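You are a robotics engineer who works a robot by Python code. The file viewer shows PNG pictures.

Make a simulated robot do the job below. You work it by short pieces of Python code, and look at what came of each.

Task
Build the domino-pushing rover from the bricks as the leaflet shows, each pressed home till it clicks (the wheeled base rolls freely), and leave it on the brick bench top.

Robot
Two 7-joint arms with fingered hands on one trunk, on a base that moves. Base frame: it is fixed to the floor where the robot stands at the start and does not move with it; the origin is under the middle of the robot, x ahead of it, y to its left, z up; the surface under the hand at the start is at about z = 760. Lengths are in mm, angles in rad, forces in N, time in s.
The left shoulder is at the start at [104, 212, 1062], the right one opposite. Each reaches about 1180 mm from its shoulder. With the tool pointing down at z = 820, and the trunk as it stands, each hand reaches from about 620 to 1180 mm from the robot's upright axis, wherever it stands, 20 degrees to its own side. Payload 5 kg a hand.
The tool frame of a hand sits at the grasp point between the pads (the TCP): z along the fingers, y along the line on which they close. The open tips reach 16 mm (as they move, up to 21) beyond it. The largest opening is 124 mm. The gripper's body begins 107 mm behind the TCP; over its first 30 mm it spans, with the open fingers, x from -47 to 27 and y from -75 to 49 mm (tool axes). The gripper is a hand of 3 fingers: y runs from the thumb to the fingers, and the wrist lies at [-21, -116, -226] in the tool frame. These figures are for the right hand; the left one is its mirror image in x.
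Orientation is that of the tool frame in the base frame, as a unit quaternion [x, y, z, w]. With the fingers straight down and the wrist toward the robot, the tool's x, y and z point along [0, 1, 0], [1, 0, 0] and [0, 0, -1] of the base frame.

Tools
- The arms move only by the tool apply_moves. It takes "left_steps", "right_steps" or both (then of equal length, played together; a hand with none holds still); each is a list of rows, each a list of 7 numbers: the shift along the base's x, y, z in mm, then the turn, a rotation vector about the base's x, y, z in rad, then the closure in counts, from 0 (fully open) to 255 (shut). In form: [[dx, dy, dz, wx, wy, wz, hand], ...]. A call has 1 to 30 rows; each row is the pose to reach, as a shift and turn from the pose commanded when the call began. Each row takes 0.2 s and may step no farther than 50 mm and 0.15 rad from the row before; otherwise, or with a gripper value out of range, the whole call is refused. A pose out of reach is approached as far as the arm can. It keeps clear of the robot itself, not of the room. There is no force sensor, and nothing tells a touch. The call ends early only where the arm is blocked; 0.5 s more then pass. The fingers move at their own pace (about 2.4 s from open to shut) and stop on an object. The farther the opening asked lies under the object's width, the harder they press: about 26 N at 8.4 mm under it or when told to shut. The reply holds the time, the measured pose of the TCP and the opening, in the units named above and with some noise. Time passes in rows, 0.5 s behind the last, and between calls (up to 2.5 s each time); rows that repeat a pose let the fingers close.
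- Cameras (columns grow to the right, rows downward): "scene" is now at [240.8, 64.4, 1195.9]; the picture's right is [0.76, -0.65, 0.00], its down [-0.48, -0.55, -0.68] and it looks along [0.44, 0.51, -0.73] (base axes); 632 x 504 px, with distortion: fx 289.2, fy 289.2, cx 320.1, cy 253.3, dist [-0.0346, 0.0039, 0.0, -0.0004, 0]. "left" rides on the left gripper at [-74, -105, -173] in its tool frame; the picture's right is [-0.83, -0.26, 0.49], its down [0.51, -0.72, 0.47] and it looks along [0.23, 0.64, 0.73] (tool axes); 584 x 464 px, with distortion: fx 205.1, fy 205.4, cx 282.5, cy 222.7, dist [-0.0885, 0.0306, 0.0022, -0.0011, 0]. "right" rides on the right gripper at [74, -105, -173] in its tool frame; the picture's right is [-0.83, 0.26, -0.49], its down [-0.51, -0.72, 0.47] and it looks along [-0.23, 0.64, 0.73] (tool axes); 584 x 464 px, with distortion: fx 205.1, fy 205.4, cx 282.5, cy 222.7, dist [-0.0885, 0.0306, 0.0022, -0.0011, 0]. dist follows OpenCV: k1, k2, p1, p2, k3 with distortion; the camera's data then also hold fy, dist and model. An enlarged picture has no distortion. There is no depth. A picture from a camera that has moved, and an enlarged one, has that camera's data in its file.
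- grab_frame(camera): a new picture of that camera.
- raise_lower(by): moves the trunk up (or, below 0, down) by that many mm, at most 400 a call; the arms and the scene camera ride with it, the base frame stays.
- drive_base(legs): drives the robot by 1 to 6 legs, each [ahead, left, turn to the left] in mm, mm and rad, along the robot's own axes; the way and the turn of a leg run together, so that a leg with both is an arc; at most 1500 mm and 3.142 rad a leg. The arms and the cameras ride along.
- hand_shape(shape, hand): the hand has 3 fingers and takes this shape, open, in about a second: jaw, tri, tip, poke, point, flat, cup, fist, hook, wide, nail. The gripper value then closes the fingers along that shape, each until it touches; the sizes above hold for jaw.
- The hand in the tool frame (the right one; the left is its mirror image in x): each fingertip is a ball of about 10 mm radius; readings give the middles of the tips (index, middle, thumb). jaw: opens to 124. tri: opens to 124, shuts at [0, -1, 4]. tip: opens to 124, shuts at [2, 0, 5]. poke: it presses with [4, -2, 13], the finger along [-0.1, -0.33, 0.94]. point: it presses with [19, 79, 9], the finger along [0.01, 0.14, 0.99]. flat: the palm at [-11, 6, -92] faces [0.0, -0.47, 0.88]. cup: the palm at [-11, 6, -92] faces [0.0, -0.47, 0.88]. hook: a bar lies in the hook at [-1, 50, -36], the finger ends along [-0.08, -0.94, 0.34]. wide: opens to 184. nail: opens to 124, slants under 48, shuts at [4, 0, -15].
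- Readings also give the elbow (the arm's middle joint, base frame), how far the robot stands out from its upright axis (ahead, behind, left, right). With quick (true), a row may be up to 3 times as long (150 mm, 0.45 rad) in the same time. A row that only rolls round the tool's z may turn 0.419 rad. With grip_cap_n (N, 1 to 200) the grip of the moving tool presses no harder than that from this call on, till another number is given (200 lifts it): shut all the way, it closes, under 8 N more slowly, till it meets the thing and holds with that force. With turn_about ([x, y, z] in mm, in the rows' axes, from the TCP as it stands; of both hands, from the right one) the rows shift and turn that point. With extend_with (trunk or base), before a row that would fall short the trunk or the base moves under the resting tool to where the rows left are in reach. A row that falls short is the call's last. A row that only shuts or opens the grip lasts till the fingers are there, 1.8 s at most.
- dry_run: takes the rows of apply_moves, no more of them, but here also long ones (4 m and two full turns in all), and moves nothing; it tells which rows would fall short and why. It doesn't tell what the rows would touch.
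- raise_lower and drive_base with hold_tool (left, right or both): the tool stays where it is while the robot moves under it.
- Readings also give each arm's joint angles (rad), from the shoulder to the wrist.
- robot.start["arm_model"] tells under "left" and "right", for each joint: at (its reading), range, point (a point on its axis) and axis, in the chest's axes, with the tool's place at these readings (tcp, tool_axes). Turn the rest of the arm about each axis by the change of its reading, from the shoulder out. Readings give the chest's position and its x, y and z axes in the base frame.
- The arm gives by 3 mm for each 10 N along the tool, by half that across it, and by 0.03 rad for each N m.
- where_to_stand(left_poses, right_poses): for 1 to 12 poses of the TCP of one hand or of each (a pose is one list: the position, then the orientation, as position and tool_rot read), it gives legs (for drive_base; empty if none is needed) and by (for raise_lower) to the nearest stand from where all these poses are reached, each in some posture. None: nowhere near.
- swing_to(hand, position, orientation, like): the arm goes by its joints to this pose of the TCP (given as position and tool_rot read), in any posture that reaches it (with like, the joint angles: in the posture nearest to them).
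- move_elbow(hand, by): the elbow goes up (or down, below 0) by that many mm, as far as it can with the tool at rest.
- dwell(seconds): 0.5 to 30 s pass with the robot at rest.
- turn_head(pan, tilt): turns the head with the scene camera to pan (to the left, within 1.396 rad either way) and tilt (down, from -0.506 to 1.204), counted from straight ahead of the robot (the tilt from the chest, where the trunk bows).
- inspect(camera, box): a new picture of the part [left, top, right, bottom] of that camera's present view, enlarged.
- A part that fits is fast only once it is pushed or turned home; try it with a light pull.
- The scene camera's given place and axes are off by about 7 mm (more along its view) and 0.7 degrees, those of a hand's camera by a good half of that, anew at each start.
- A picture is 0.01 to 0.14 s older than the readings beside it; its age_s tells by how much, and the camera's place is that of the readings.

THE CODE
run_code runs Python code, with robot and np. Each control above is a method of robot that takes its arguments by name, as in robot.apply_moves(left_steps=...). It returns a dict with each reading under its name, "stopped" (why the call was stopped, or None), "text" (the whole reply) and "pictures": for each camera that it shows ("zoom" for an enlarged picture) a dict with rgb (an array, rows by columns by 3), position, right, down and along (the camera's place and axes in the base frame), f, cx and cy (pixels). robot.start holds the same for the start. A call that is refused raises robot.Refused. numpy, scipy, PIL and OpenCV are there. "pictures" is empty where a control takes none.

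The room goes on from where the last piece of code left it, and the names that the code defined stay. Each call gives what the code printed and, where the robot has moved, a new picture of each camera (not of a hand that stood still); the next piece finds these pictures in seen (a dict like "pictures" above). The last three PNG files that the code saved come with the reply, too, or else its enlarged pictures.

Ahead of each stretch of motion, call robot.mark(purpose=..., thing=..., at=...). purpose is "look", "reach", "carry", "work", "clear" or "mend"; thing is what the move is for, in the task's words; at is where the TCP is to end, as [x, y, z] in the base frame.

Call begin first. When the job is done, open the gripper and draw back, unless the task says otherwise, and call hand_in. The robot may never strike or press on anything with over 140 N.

Request:
begin()

```text
The code runs in /workdir/runs/start0.
t: 0.0
left_position: [522.2, 630.6, 1077.7]
left_tool_rot: [0.708, 0.707, 0.0, -0.001]
left_width: 123.5
left_shape: jaw
left_fingertips: [[-9.5, 70.5, 4.3], [16.2, 71.1, 4.9], [0.1, -72.4, 1.7]]
left_joint angles: [0.538, 1.323, 0.941, 1.923, 1.457, -1.784, 0.152]
left_elbow: [117.4, 680.1, 971.0]
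right_position: [685.3, 109.6, 1063.8]
right_tool_rot: [0.706, 0.708, 0.0, 0.0]
right_width: 123.5
right_shape: jaw
right_fingertips: [[9.1, 70.6, 4.0], [-16.4, 72.1, 5.5], [-0.6, -71.4, 1.7]]
right_joint angles: [2.227, 0.255, -1.063, 1.888, 1.025, -2.011, 1.346]
right_elbow: [575.6, -302.8, 1079.0]
trunk travel left (down, up): [-250.0, 313.0]
robot x, y, heading: [1.9, 0.2, 0.003]
stands out: [781.0, 300.0, 765.0, 383.0]
chest position: [88.4, -0.6, 1074.1]
chest axes: [[0.7946, 0.0, -0.6072], [0.0, 1.0, 0.0], [0.6072, 0.0, 0.7946]]
head pan, tilt: [0.859, 0.822]
at 0 s; pictures: scene, right, left
```

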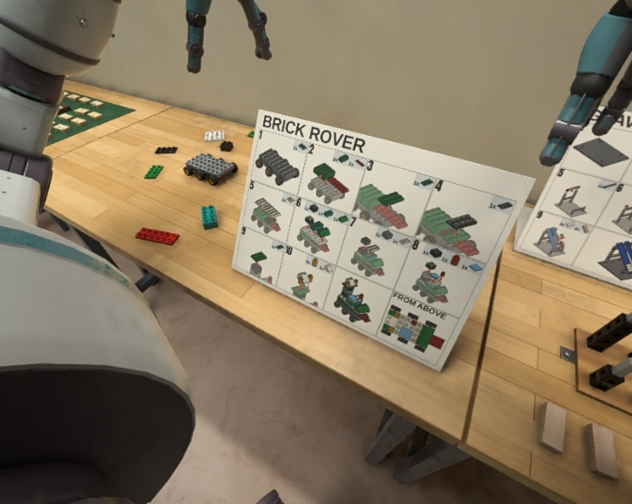

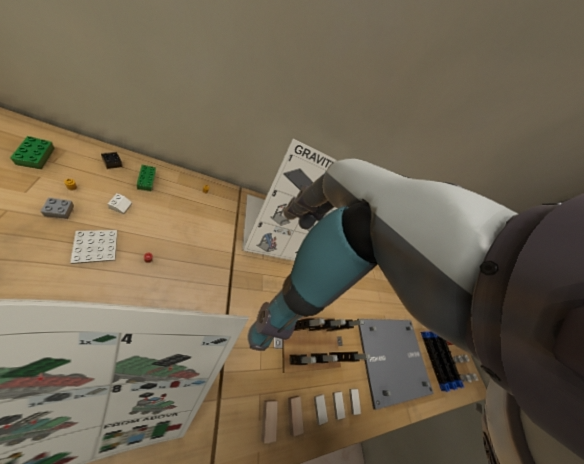

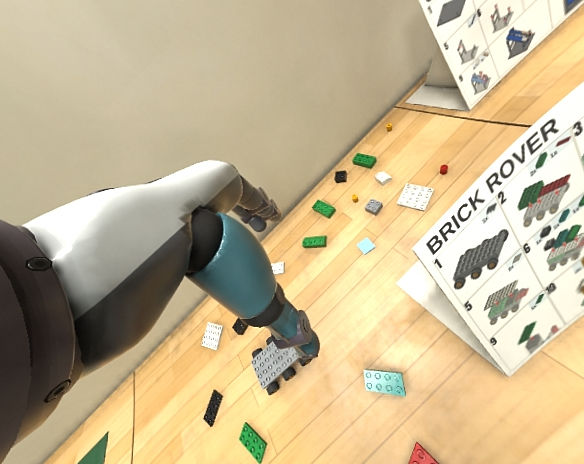

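```python
import numpy as np, cv2, json
from PIL import Image
print(robot.start.keys())
print(robot.start['text'])
print(json.dumps(robot.start['arm_model'],default=str)[:3000])
def save(p,name):
    Image.fromarray(p['rgb']).save(name)
def zoom(cam,box,name):
    r=robot.inspect(camera=cam,box=box)
    p=r['pictures']['zoom']
    save(p,name)
    return p
p=zoom('scene',[225,100,545,380],'z0.png')
print(p['rgb'].shape, {k:v for k,v in p.items() if k!='rgb'})
```

```text
dict_keys(['stopped', 'text', 't', 'left_position', 'left_tool_rot', 'left_width', 'left_shape', 'left_fingertips', 'left_joint angles', 'left_elbow', 'right_position', 'right_tool_rot', 'right_width', 'right_shape', 'right_fingertips', 'right_joint angles', 'right_elbow', 'trunk travel left (down, up)', 'robot x, y, heading', 'stands out', 'chest position', 'chest axes', 'head pan, tilt', 'pictures', 'arm_model'])
t: 0.0
left_position: [522.2, 630.6, 1077.7]
left_tool_rot: [0.708, 0.707, 0.0, -0.001]
left_width: 123.5
left_shape: jaw
left_fingertips: [[-9.5, 70.5, 4.3], [16.2, 71.1, 4.9], [0.1, -72.4, 1.7]]
left_joint angles: [0.538, 1.323, 0.941, 1.923, 1.457, -1.784, 0.152]
left_elbow: [117.4, 680.1, 971.0]
right_position: [685.3, 109.6, 1063.8]
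right_tool_rot: [0.706, 0.708, 0.0, 0.0]
right_width: 123.5
right_shape: jaw
right_fingertips: [[9.1, 70.6, 4.0], [-16.4, 72.1, 5.5], [-0.6, -71.4, 1.7]]
right_joint angles: [2.227, 0.255, -1.063, 1.888, 1.025, -2.011, 1.346]
right_elbow: [575.6, -302.8, 1079.0]
trunk travel left (down, up): [-250.0, 313.0]
robot x, y, heading: [1.9, 0.2, 0.003]
stands out: [781.0, 300.0, 765.0, 383.0]
chest position: [88.4, -0.6, 1074.1]
chest axes: [[0.7946, 0.0, -0.6072], [0.0, 1.0, 0.0], [0.6072, 0.0, 0.7946]]
head pan, tilt: [0.859, 0.822]
{"left": {"at": [0.53774, 1.32366, 0.94003, 1.92248, 1.457, -1.78425, 0.15254], "range": [[-1.15192, 2.96706], [-0.40143, 2.56563], [-2.56563, 2.56563], [0.03491, 2.51327], [-2.86234, 2.86234], [-2.00713, 2.00713], [-3.00197, 3.00197]], "point": [[20.0, 127.9, 0.0], [20.0, 211.7, 0.0], [38.0, 350.9, -30.2], [83.7, 682.7, -65.5], [97.1, 696.8, 79.0], [113.9, 652.2, 375.5], [166.9, 652.2, 360.7]], "axis": [[0.0, -1.0, 0.0], [0.8589, 0.0, 0.5122], [-0.1253, -0.9696, 0.2101], [0.9865, -0.1443, -0.0774], [-0.0558, 0.1485, -0.9873], [-0.0409, -0.9884, -0.1464], [-0.9631, 0.0, 0.269]], "slides": [false, false, false, false, false, false, false], "tcp": [342.8, 630.9, 266.6], "tool_axes": [[0.0, 1.0, 0.0], [0.7945, -0.0001, 0.6073], [0.6073, 0.0, -0.7945]]}, "right": {"at": [2.22634, 0.25552, -1.06308, 1.8888, 1.02381, -2.00992, 1.34495], "range": [[-1.15192, 2.96706], [-0.40143, 2.56563], [-2.56563, 2.56563], [0.03491, 2.51327], [-2.86234, 2.86234], [-2.00713, 2.00713], [-3.00197, 3.00197]], "point": [[20.0, -128.0, 0.0], [20.0, -211.7, 0.0], [130.1, -248.0, 84.7], [382.5, -302.3, 300.9], [357.2, -176.8, 370.6], [250.5, 88.1, 463.5], [303.5, 88.1, 448.7]], "axis": [[0.0, -1.0, 0.0], [0.6096, 0.0, -0.7927], [0.7669, -0.2528, 0.5898], [-0.6302, -0.4704, 0.6177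], [-0.3551, 0.8821, 0.3095], [0.262, -0.2239, 0.9387], [0.9632, 0.0, -0.2688]], "slides": [false, false, false, false, false, false, false], "tcp": [479.5, 109.4, 354.7], "tool_axes": [[0.0, 1.0, 0.0], [0.7943, 0.0, 0.6075], [0.6075, -0.0001, -0.7943]]}}
(504, 632, 3) {'position': array([ 240.8,   64.4, 1195.9]), 'right': array([ 0.7565, -0.654 ,  0.    ]), 'down': array([-0.4794, -0.5545, -0.6803]), 'along': array([ 0.4449,  0.5146, -0.733 ]), 'f': 506.0, 'cx': 197.3, 'cy': 276.3, 'age_s': 0.032}
at 0 s; pictures: z0.png
```

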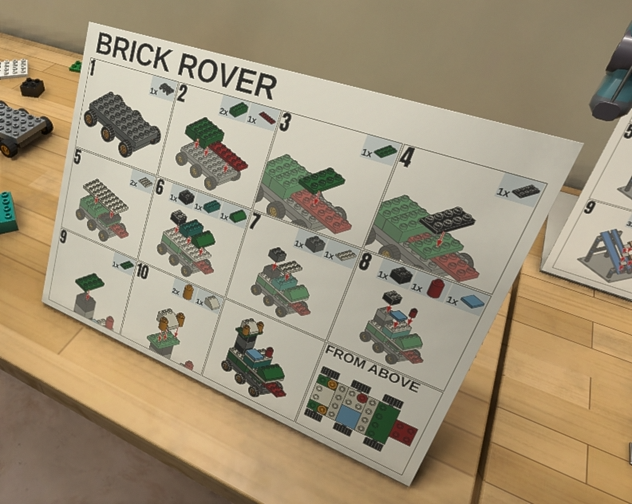

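```python
def ray(p,u,v):
    if 'dist' in p and p.get('dist') is not None:
        K=np.array([[p['f'],0,p['cx']],[0,p.get('fy',p['f']),p['cy']],[0,0,1.]])
        x,y=cv2.undistortPoints(np.array([[[u,v]]],float),K,np.array(p['dist'],float))[0,0]
    else:
        x,y=(u-p['cx'])/p['f'],(v-p['cy'])/p['f']
    d=np.array(p['right'])*x+np.array(p['down'])*y+np.array(p['along'])
    return np.array(p['position'],float),d/np.linalg.norm(d)
def onz(p,u,v,z):
    o,d=ray(p,u,v); return o+d*(z-o[2])/d[2]
def proj(p,P):
    P=np.atleast_2d(np.array(P,float))-np.array(p['position'])
    c=np.stack([P@np.array(p['right']),P@np.array(p['down']),P@np.array(p['along'])],1)
    x=c[:,0]/c[:,2];y=c[:,1]/c[:,2]
    if 'dist' in p and p.get('dist') is not None:
        k1,k2,p1,p2,k3=p['dist']; r2=x*x+y*y; g=1+k1*r2+k2*r2**2+k3*r2**3
        x,y=x*g+2*p1*x*y+p2*(r2+2*x*x),y*g+p1*(r2+2*y*y)+2*p2*x*y
    return np.stack([x*p['f']+p['cx'],y*p.get('fy',p['f'])+p['cy']],1)
print({k:v for k,v in robot.start['pictures']['scene'].items() if k!='rgb'})
pz0=p
a=zoom('scene',[245,120,350,204],'z1.png')
b=zoom('scene',[335,150,440,234],'z2.png')
c=zoom('scene',[415,170,520,254],'z3.png')
```

```text
{'position': array([ 240.8,   64.4, 1195.9]), 'right': array([ 0.7565, -0.654 ,  0.    ]), 'down': array([-0.4794, -0.5545, -0.6803]), 'along': array([ 0.4449,  0.5146, -0.733 ]), 'f': 289.2, 'cx': 320.1, 'cy': 253.3, 'fy': 289.2, 'dist': array([-0.0346,  0.0039,  0.    , -0.0004,  0.    ]), 'model': 'radial', 'age_s': 0.032}
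at 0 s; pictures: z1.png, z2.png, z3.png
```

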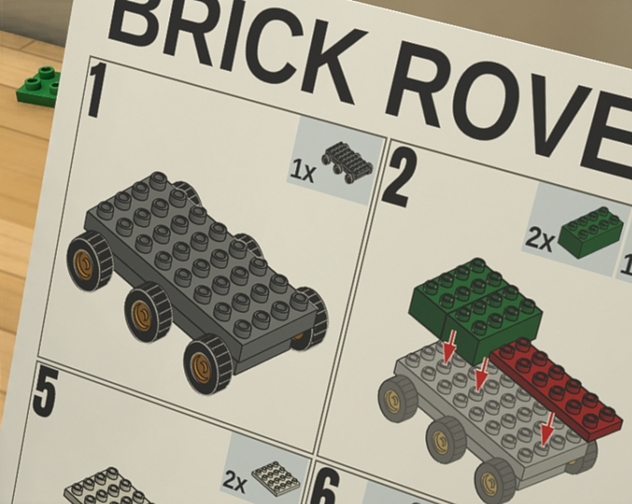

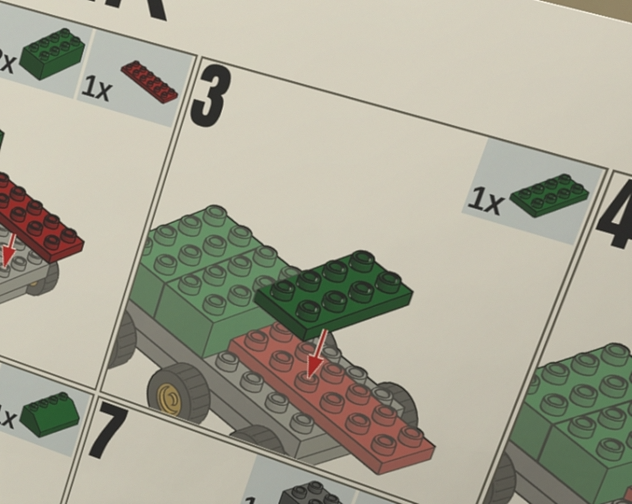

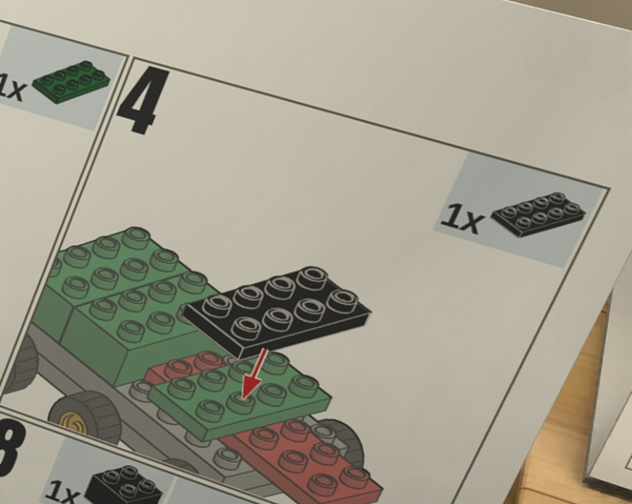

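```python
cs=[(88,22),(583,143),(410,485),(42,302)]
ds=[ray(pz0,*c)[1] for c in cs]; o=pz0['position']
# parallelogram: a*d0 + c*d2 = b*d1 + d*d3
A=np.stack([ds[0],-ds[1],ds[2],-ds[3]],1)
w=np.linalg.svd(A)[2][-1]; w=w*np.sign(w[0])
Pts=[d*k for d,k in zip(ds,w)]
s=(760-o[2])/((Pts[2][2]+Pts[3][2])/2)
Pts=[o+p*s for p in Pts]
print(np.round(Pts,1))
ex=Pts[1]-Pts[0]; ey=Pts[3]-Pts[0]
print(np.linalg.norm(ex),np.linalg.norm(ey),ex@ey/np.linalg.norm(ex)/np.linalg.norm(ey))
LP=Pts
sc=robot.start['pictures']['scene']
def leafpatch(u0,v0,u1,v1,W=1100):
    # rectify via tiles of zoom
    H=int(W*(v1-v0)*np.linalg.norm(ey)/((u1-u0)*np.linalg.norm(ex)))
    uu,vv=np.meshgrid(np.linspace(u0,u1,W),np.linspace(v0,v1,H))
    P=LP[0]+uu[...,None]*ex+vv[...,None]*ey
    px=proj(sc,P.reshape(-1,3))
    mn=px.min(0)-2;mx=px.max(0)+2
    acc=np.zeros((H,W,3));wt=np.zeros((H,W,1))
    nx=int(np.ceil((mx[0]-mn[0])/95));ny=int(np.ceil((mx[1]-mn[1])/76))
    for i in range(nx):
        for j in range(ny):
            cx=mn[0]+(i+.5)*(mx[0]-mn[0])/nx; cy=mn[1]+(j+.5)*(mx[1]-mn[1])/ny
            for rep in range(3):
                z=robot.inspect(camera='scene',box=[int(cx-52),int(cy-42),int(cx+53),int(cy+42)])['pictures']['zoom']
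                q=proj(z,P.reshape(-1,3)).reshape(H,W,2).astype(np.float32)
                im=cv2.remap(z['rgb'],q[...,0],q[...,1],cv2.INTER_CUBIC)
                m=((q[...,0]>2)&(q[...,0]<629)&(q[...,1]>2)&(q[...,1]<501))[...,None]
                acc+=im*m;wt+=m
    return np.clip(acc/np.maximum(wt,1)*1.25,0,255).astype(np.uint8)
Image.fromarray(leafpatch(0,0.1,0.51,0.43,1400)).save('l1.png')
Image.fromarray(leafpatch(0.49,0.1,1,0.43,1400)).save('l2.png')
Image.fromarray(leafpatch(0,0.39,0.51,0.72,1400)).save('l3.png')
```

```text
[[ 486.4  503.7 1012.1]
 [ 622.6  118.3 1011.7]
 [ 484.    69.1  759.8]
 [ 347.7  454.5  760.2]]
408.7280915653786 291.6946746645901 0.001413595836907457
at 0 s; pictures: l1.png, l2.png, l3.png
```

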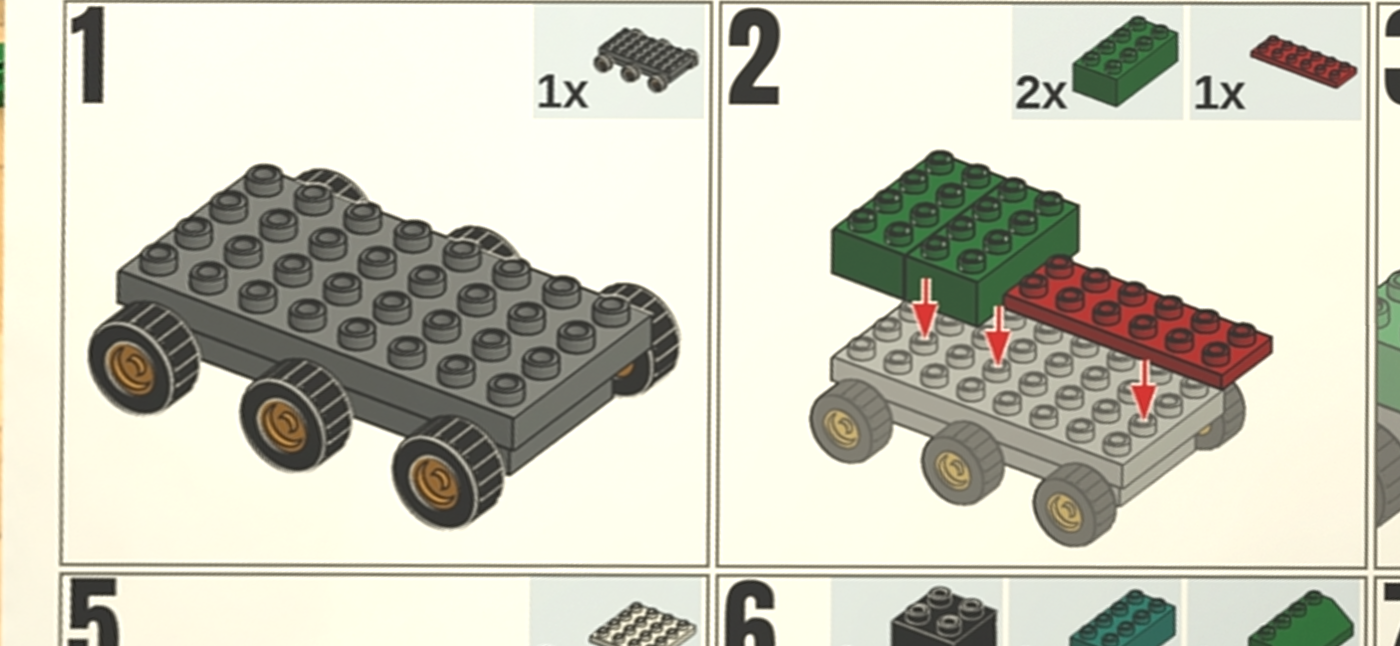

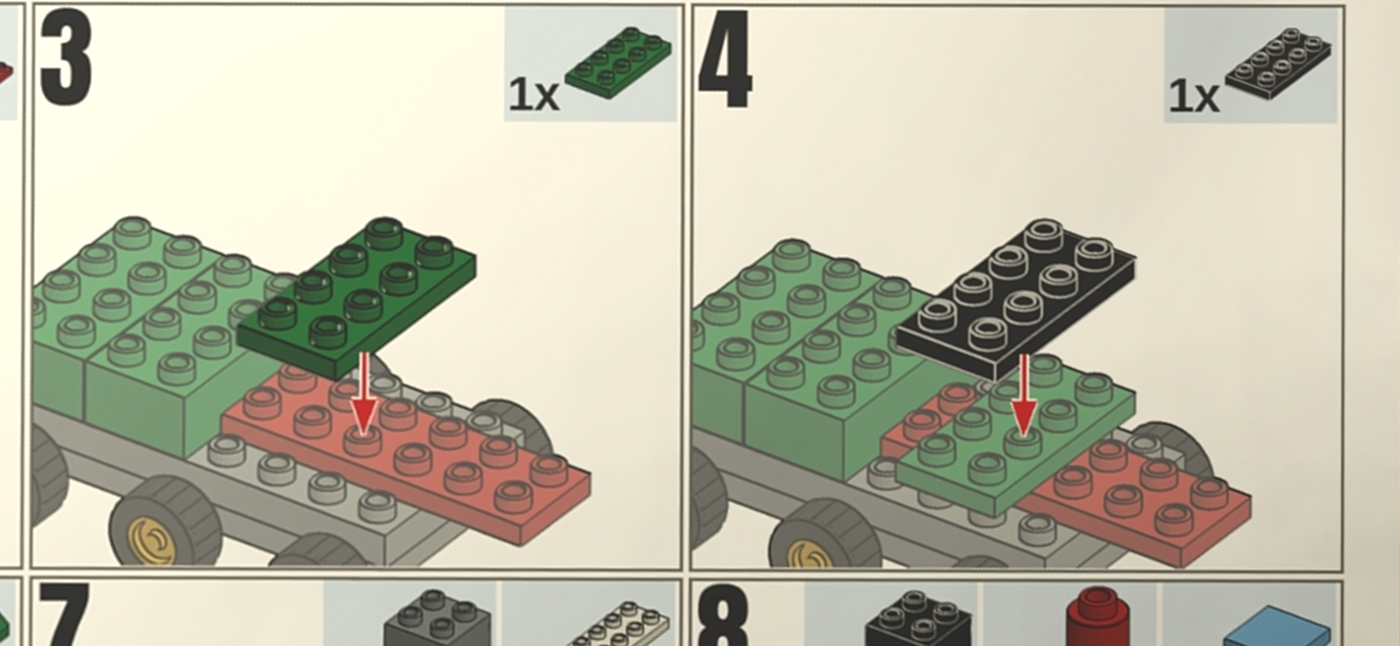

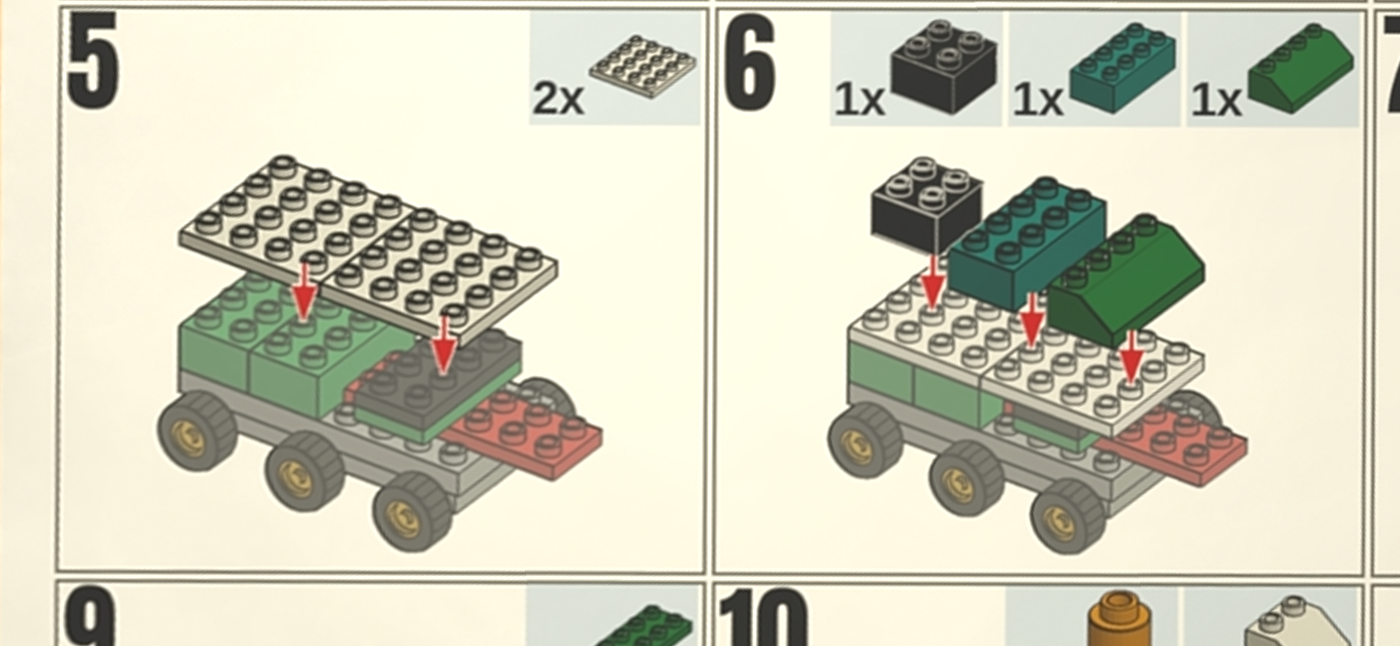

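```python
Image.fromarray(leafpatch(0.49,0.39,1,0.72,1400)).save('l4.png')
Image.fromarray(leafpatch(0,0.67,0.51,1,1400)).save('l5.png')
Image.fromarray(leafpatch(0.49,0.67,1,1,1400)).save('l6.png')
```

```text
at 0 s; pictures: l4.png, l5.png, l6.png
```

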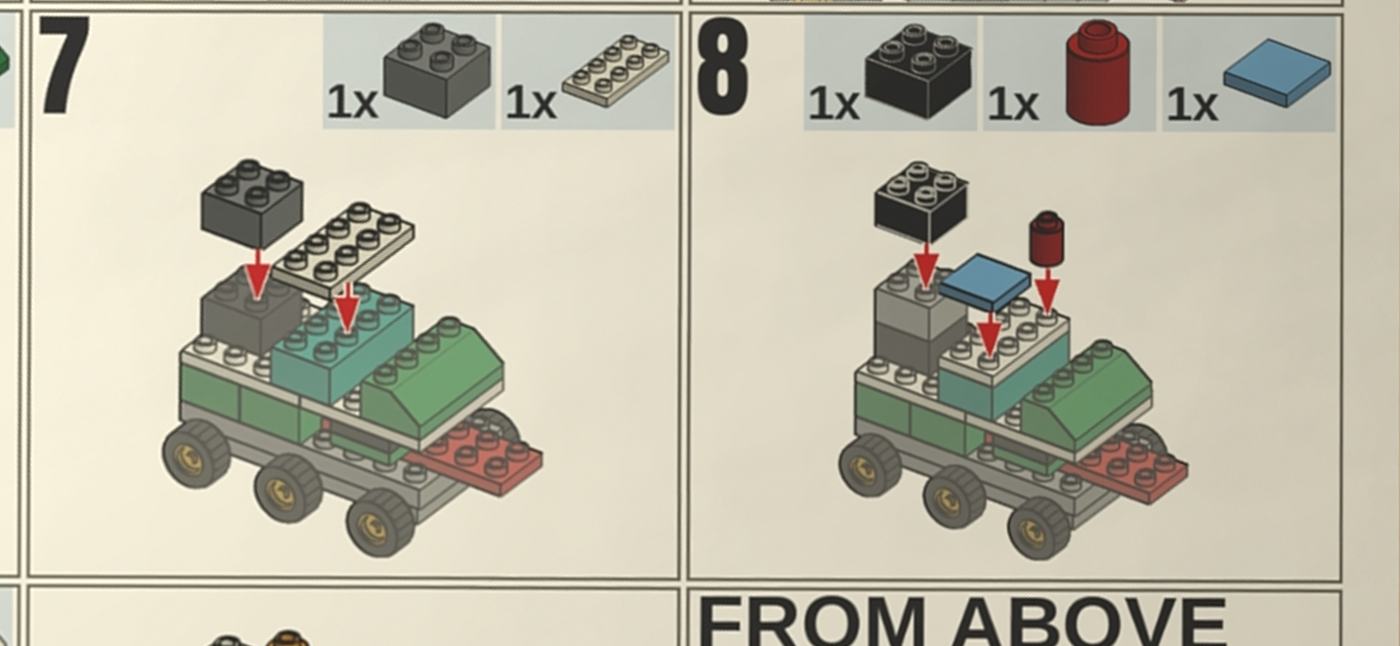

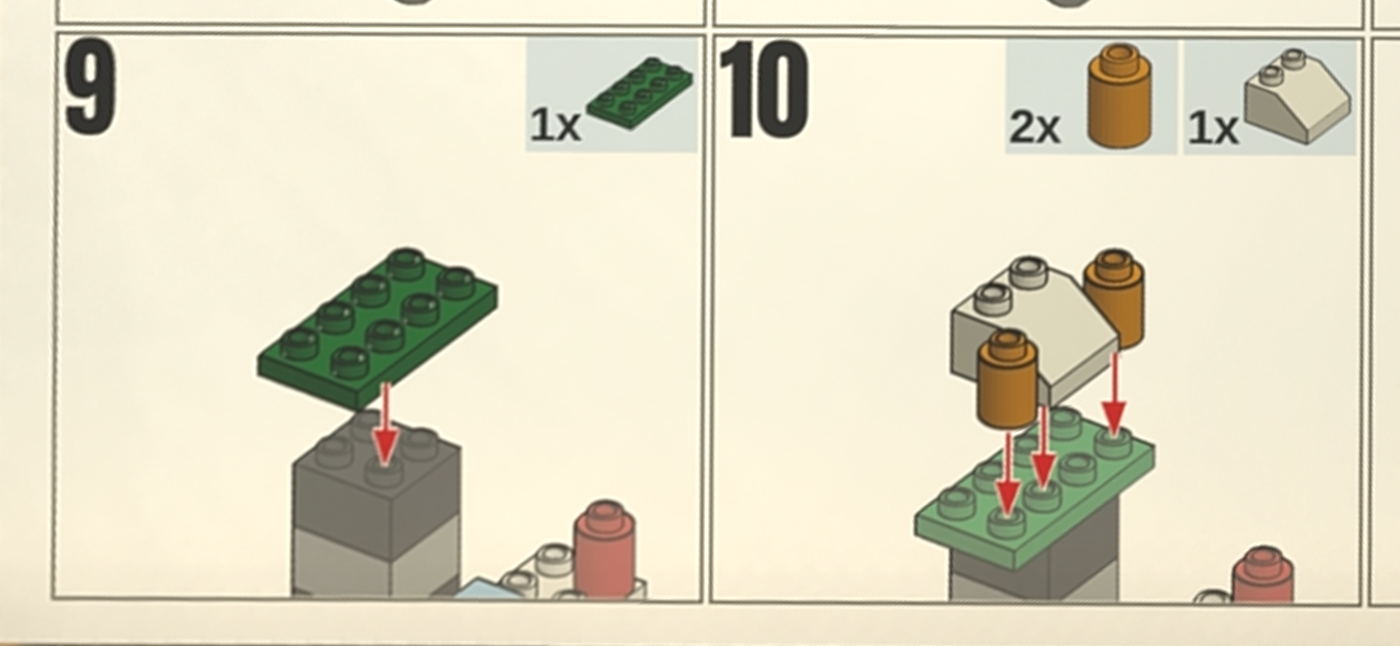

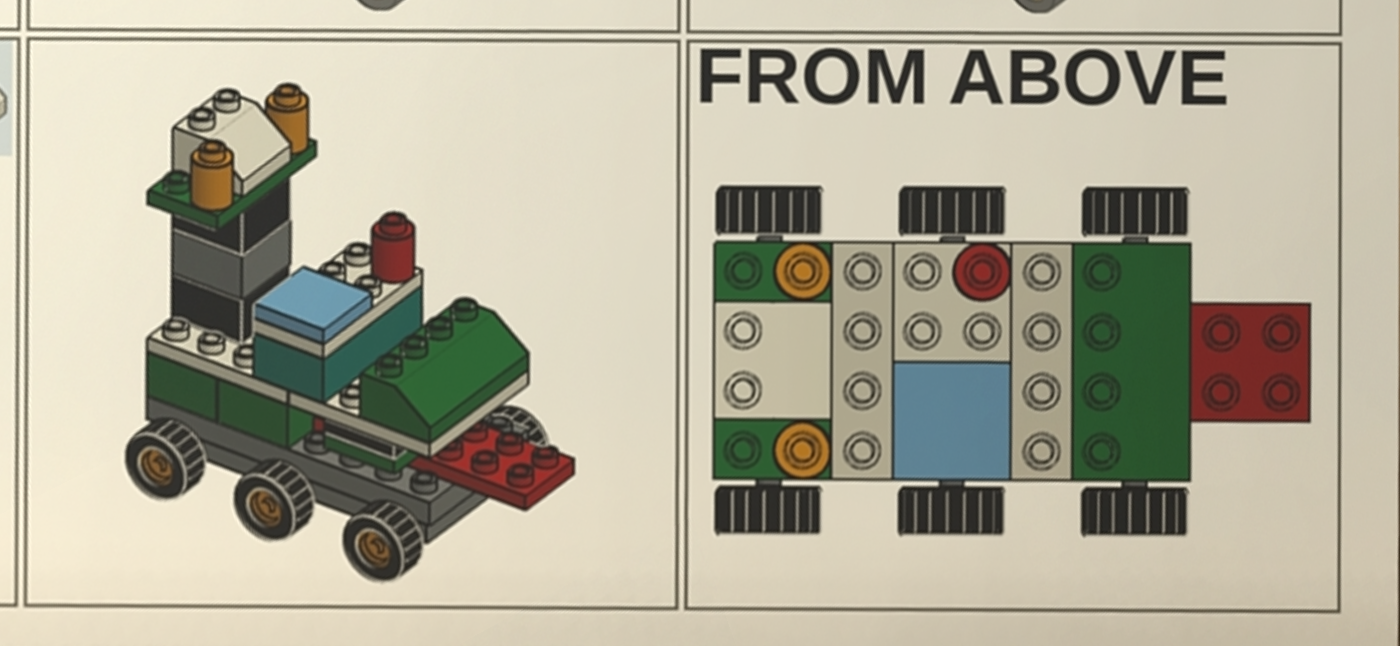

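```python
s1=zoom('scene',[120,110,280,250],'z1.png')
l1=zoom('left',[280,110,470,270],'z2.png')
l2=zoom('left',[180,250,450,464],'z3.png')
for k in ('left','right'): print({a:b for a,b in robot.start['pictures'][k].items() if a!='rgb'})
```

```text
{'position': array([ 416.4,  557.2, 1250.7]), 'right': array([-0.262 , -0.8301, -0.4922]), 'down': array([-0.7211,  0.5073, -0.4719]), 'along': array([ 0.6414,  0.2313, -0.7315]), 'f': 205.1, 'cx': 282.5, 'cy': 222.7, 'fy': 205.4, 'dist': array([-0.0885,  0.0306,  0.0022, -0.0011,  0.    ]), 'model': 'radial', 'age_s': 0.018}
{'position': array([ 580. ,  182.6, 1236.1]), 'right': array([ 0.2622, -0.8303,  0.4919]), 'down': array([-0.7223, -0.5068, -0.4705]), 'along': array([ 0.64  , -0.2319, -0.7326]), 'f': 205.1, 'cx': 282.5, 'cy': 222.7, 'fy': 205.4, 'dist': array([-0.0885,  0.0306,  0.0022, -0.0011,  0.    ]), 'model': 'radial', 'age_s': 0.04}
at 0 s; pictures: z1.png, z2.png, z3.png
```

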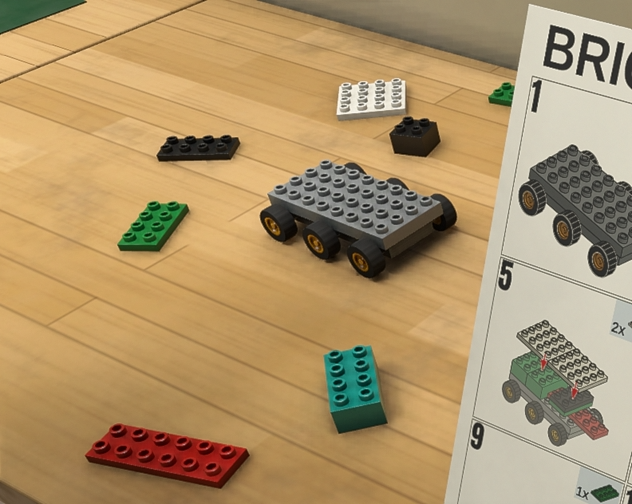

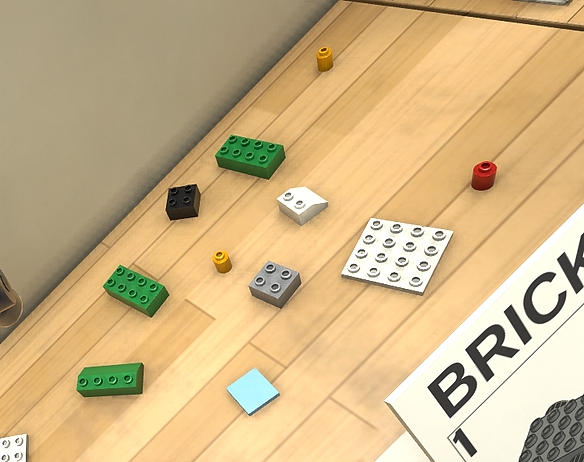

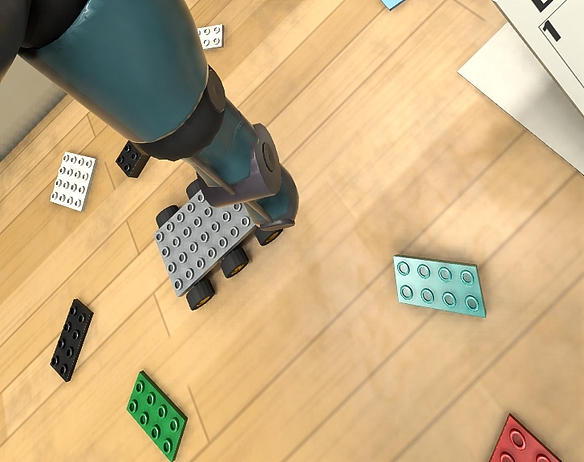

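```python
def topmap(p,x0,x1,y0,y1,z,s=1.0):
    # picture: up = +x, left = +y
    xs=np.arange(x1,x0,-1/s); ys=np.arange(y1,y0,-1/s)
    Y,X=np.meshgrid(ys,xs)
    P=np.stack([X,Y,np.full_like(X,z)],-1).reshape(-1,3)
    q=proj(p,P).reshape(X.shape+(2,)).astype(np.float32)
    c=((P-p['position'])@p['along']).reshape(X.shape)
    rr=np.hypot((P-p['position'])@p['right'],(P-p['position'])@p['down']).reshape(X.shape)/np.maximum(c,1e-6)
    im=cv2.remap(p['rgb'],q[...,0],q[...,1],cv2.INTER_CUBIC)
    im[(c<=0)|(rr>2.2)]=0
    return im
def grid(im,x0,x1,y0,y1,s,step=100):
    im=im.copy()
    for x in range(int(np.ceil(x0/step))*step,int(x1),step):
        r=int((x1-x)*s); cv2.line(im,(0,r),(im.shape[1],r),(0,0,255),1); cv2.putText(im,str(x),(0,r-2),0,0.45,(255,0,0),1)
    for y in range(int(np.ceil(y0/step))*step,int(y1),step):
        c=int((y1-y)*s); cv2.line(im,(c,0),(c,im.shape[0]),(0,0,255),1); cv2.putText(im,str(y),(c+2,12),0,0.45,(255,0,0),1)
    return im
B=(200,1200,-300,1400)
for k in ('scene','left','right'):
    Image.fromarray(grid(topmap(robot.start['pictures'][k],*B,760,0.8),*B,0.8)).save('m_%s.png'%k)
```

```text
at 0 s; pictures: m_scene.png, m_left.png, m_right.png
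```

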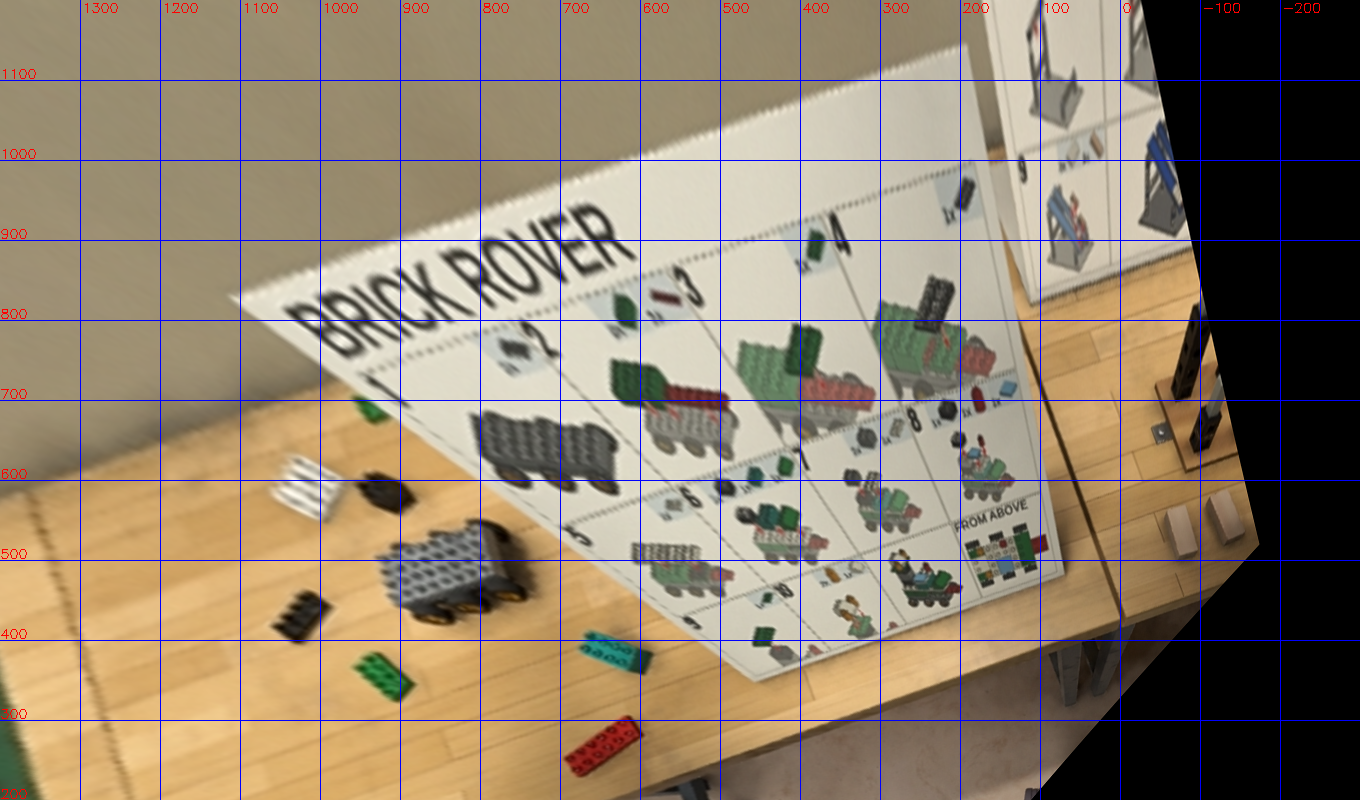

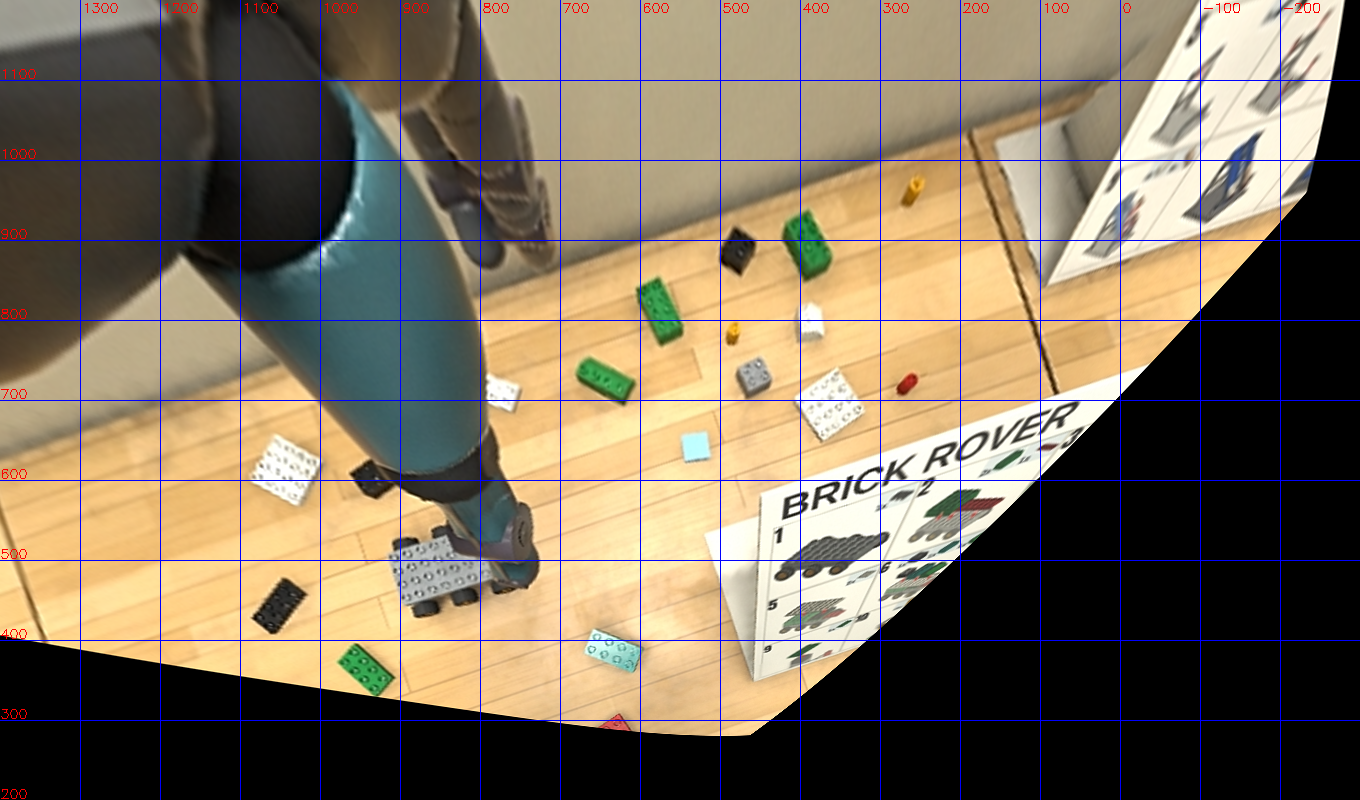

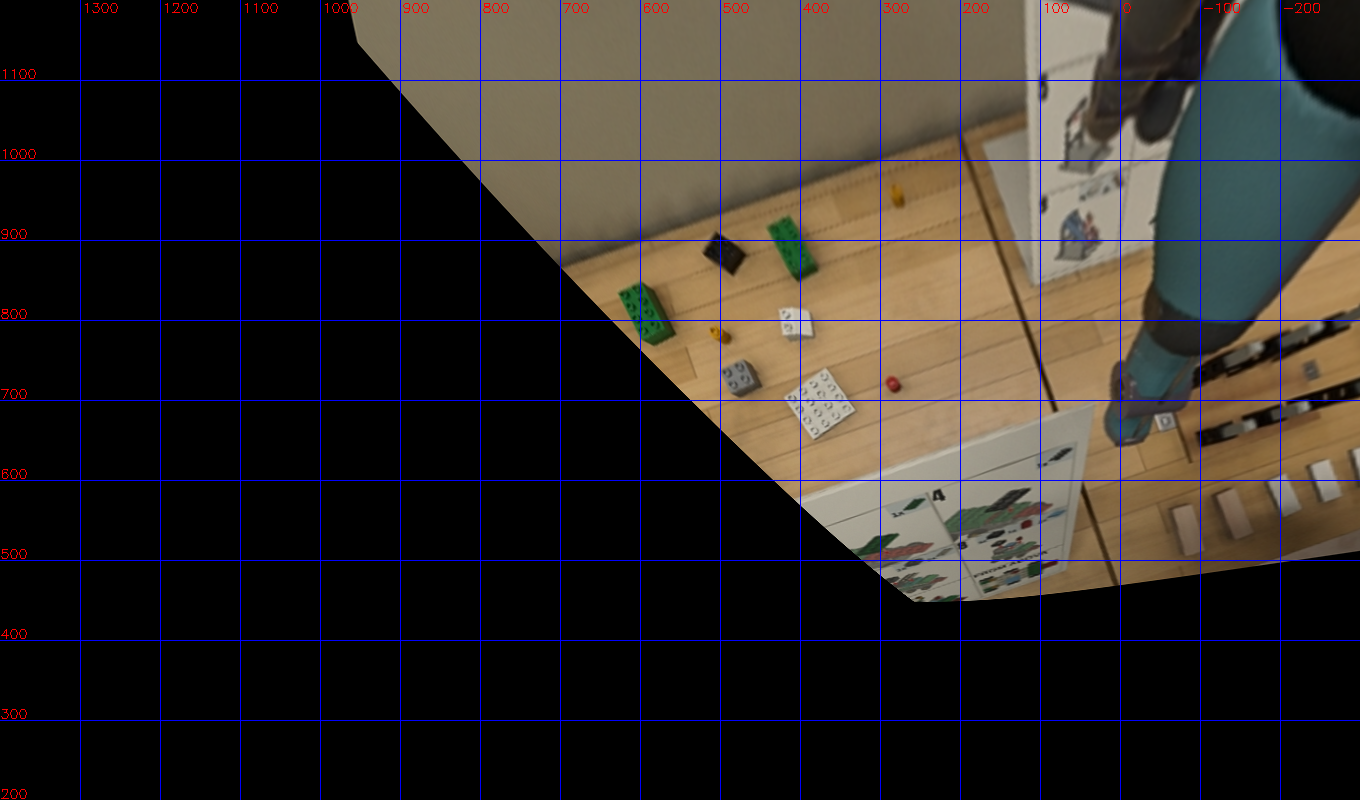

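```python
r=robot.grab_frame(camera='left'); print(r.keys()); print(r['text'])
for i in range(4):
    r=robot.grab_frame(camera='left'); p=r['pictures']['left']; print(p['position'],p['along'],r.get('left_position'))
for i in range(3):
    r=robot.grab_frame(camera='scene'); p=r['pictures']['scene']; print(p['position'],p['along'])
a=zoom('scene',[175,0,280,84],'z1.png')
b=zoom('scene',[527,40,632,175],'z2.png')
c=zoom('right',[0,90,300,280],'z3.png')
import os; print(os.cpu_count()); 
import scipy; print(scipy.__version__, cv2.__version__)
import time
```

```text
dict_keys(['stopped', 'text', 'taken', 'pictures'])
taken
[ 416.4  557.2 1250.7] [ 0.6414  0.2313 -0.7315] None
[ 416.4  557.2 1250.7] [ 0.6414  0.2313 -0.7315] None
[ 416.4  557.2 1250.7] [ 0.6414  0.2313 -0.7315] None
[ 416.4  557.2 1250.7] [ 0.6414  0.2313 -0.7315] None
[ 240.8   64.4 1195.9] [ 0.4449  0.5146 -0.733 ]
[ 240.8   64.4 1195.9] [ 0.4449  0.5146 -0.733 ]
[ 240.8   64.4 1195.9] [ 0.4449  0.5146 -0.733 ]
2
1.16.1 4.12.0
at 0 s; pictures: z1.png, z2.png, z3.png
```

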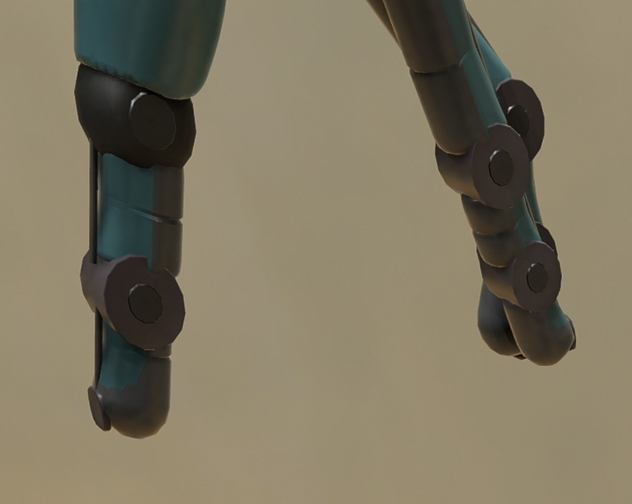

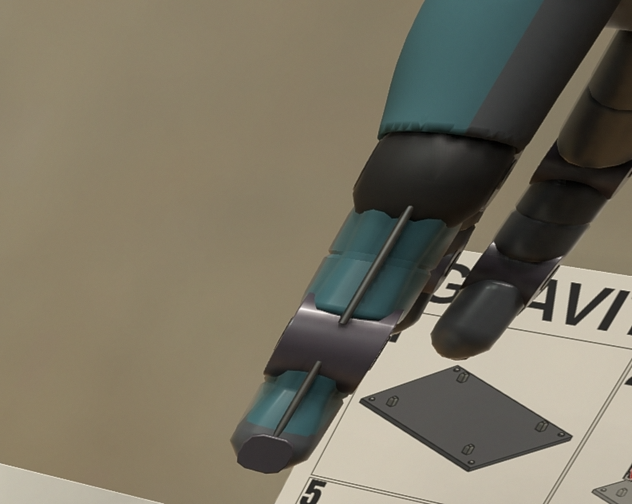

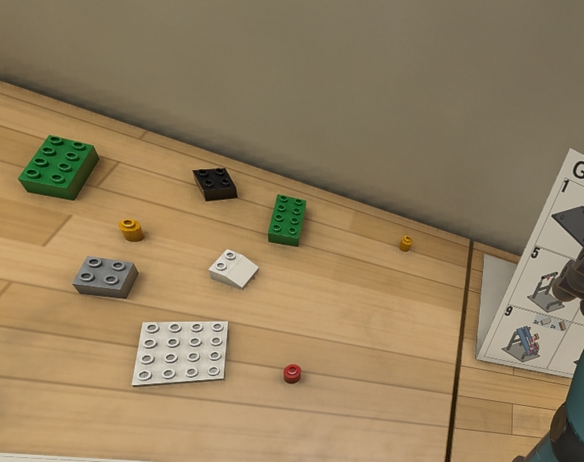

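```python
from scipy.spatial.transform import Rotation as Rot
from scipy.optimize import least_squares
AM=robot.start['arm_model']
def rodr(a,t):
    a=np.asarray(a,float);K=np.array([[0,-a[2],a[1]],[a[2],0,-a[0]],[-a[1],a[0],0]])
    return np.eye(3)+np.sin(t)*K+(1-np.cos(t))*K@K
def fk(side,q):
    m=AM[side];R=np.eye(3);t=np.zeros(3);pts=[];axs=[]
    for i in range(7):
        a=np.array(m['axis'][i]);a=a/np.linalg.norm(a);p=np.array(m['point'][i])
        pts.append(R@p+t);axs.append(R@a)
        Ri=rodr(a,q[i]-m['at'][i]); t=R@(p-Ri@p)+t; R=R@Ri
    return R@np.array(m['tcp'])+t, R@np.array(m['tool_axes']).T, np.array(pts), np.array(axs)
def Rtool(yaw):
    # tool z down, tool y at heading yaw
    y=np.array([np.cos(yaw),np.sin(yaw),0]);z=np.array([0,0,-1.]);return np.stack([np.cross(y,z),y,z],1)
def ik(side,P,R,chest,q0,elbow_z=None,iters=60):
    cp,cR=chest
    Pc=cR.T@(np.array(P)-cp);Rc=cR.T@R
    q=np.array(q0,float);rg=np.array(AM[side]['range'])
    for it in range(iters):
        p,Rr,pts,axs=fk(side,q)
        e=np.r_[Pc-p,300*Rot.from_matrix(Rc@Rr.T).as_rotvec()]
        J=np.vstack([np.cross(axs,p-pts).T,300*axs.T])
        if elbow_z is not None and it<iters-15:
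            el=cR@pts[3]+cp
            Je=np.zeros(7);Je[:3]=(cR@np.cross(axs[:3],pts[3]-pts[:3]).T)[2]
            J=np.vstack([J,0.3*Je]);e=np.r_[e,0.3*(elbow_z-el[2])]
        for k in range(2):
            dq=J.T@np.linalg.solve(J@J.T+400*np.eye(len(e)),e)
            blk=((q<=rg[:,0]+0.031)&(dq<0))|((q>=rg[:,1]-0.031)&(dq>0))
            if not blk.any():break
            J=J.copy();J[:,blk]=0
        dq*=min(1,0.4/max(1e-9,np.abs(dq).max()))
        q=np.clip(q+dq,rg[:,0]+0.03,rg[:,1]-0.03)
        if np.linalg.norm(e)<0.2: break
    p,Rr,pts,axs=fk(side,q)
    err=np.linalg.norm(np.r_[Pc-p,300*Rot.from_matrix(Rc@Rr.T).as_rotvec()])
    return q,err,(cR@pts.T).T+cp
st=robot.start
chest0=(np.array(st['chest position']),np.array(st['chest axes']).T)
for s in ('left','right'):
    p,R,pts,_=fk(s,st[s+'_joint angles']); print(chest0[1]@p+chest0[0], np.round((chest0[1]@pts.T).T+chest0[0]))
# bench frame
a=onz(st['pictures']['left'],400,104,760)
for nm,px in (('right',[(0,108),(240,188)]),('left',[(392,106),(200,290)]),('scene',[(50,213),(460,447)])):
    q=[onz(st['pictures'][nm],*x,760) for x in px]; d=q[1]-q[0]; print(nm,np.round(q),np.arctan2(d[0],-d[1]))
TH=0.34
U=np.array([np.cos(TH),np.sin(TH),0]);V=np.array([-np.sin(TH),np.cos(TH),0])
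def uv(P): P=np.asarray(P,float); return np.array([P[0]*U[0]+P[1]*U[1],P[0]*V[0]+P[1]*V[1]])
def xy(u,v,z=0): return U*u+V*v+np.array([0,0,z])
```

```text
[ 522.53883884  630.27345942 1078.06401058] [[ 104.  127. 1062.]
 [ 104.  211. 1062.]
 [ 100.  350. 1027.]
 [ 115.  682.  971.]
 [ 213.  696. 1078.]
 [ 406.  652. 1303.]
 [ 440.  652. 1260.]]
[ 684.6253616   108.84744412 1065.05526408] [[ 104. -129. 1062.]
 [ 104. -212. 1062.]
 [ 243. -249. 1062.]
 [ 575. -303. 1081.]
 [ 597. -177. 1152.]
 [ 569.   88. 1291.]
 [ 602.   88. 1247.]]
right [[ 863.  696.  760.]
 [1027.  200.  760.]] 0.31915397184147415
left [[1043.  192.  760.]
 [ 779. 1086.  760.]] -2.8550434024134885
scene [[ 95. 903. 760.]
 [419.  -5. 760.]] 0.3436143673412196
at 0 s; pictures: none, as the robot has not moved
```

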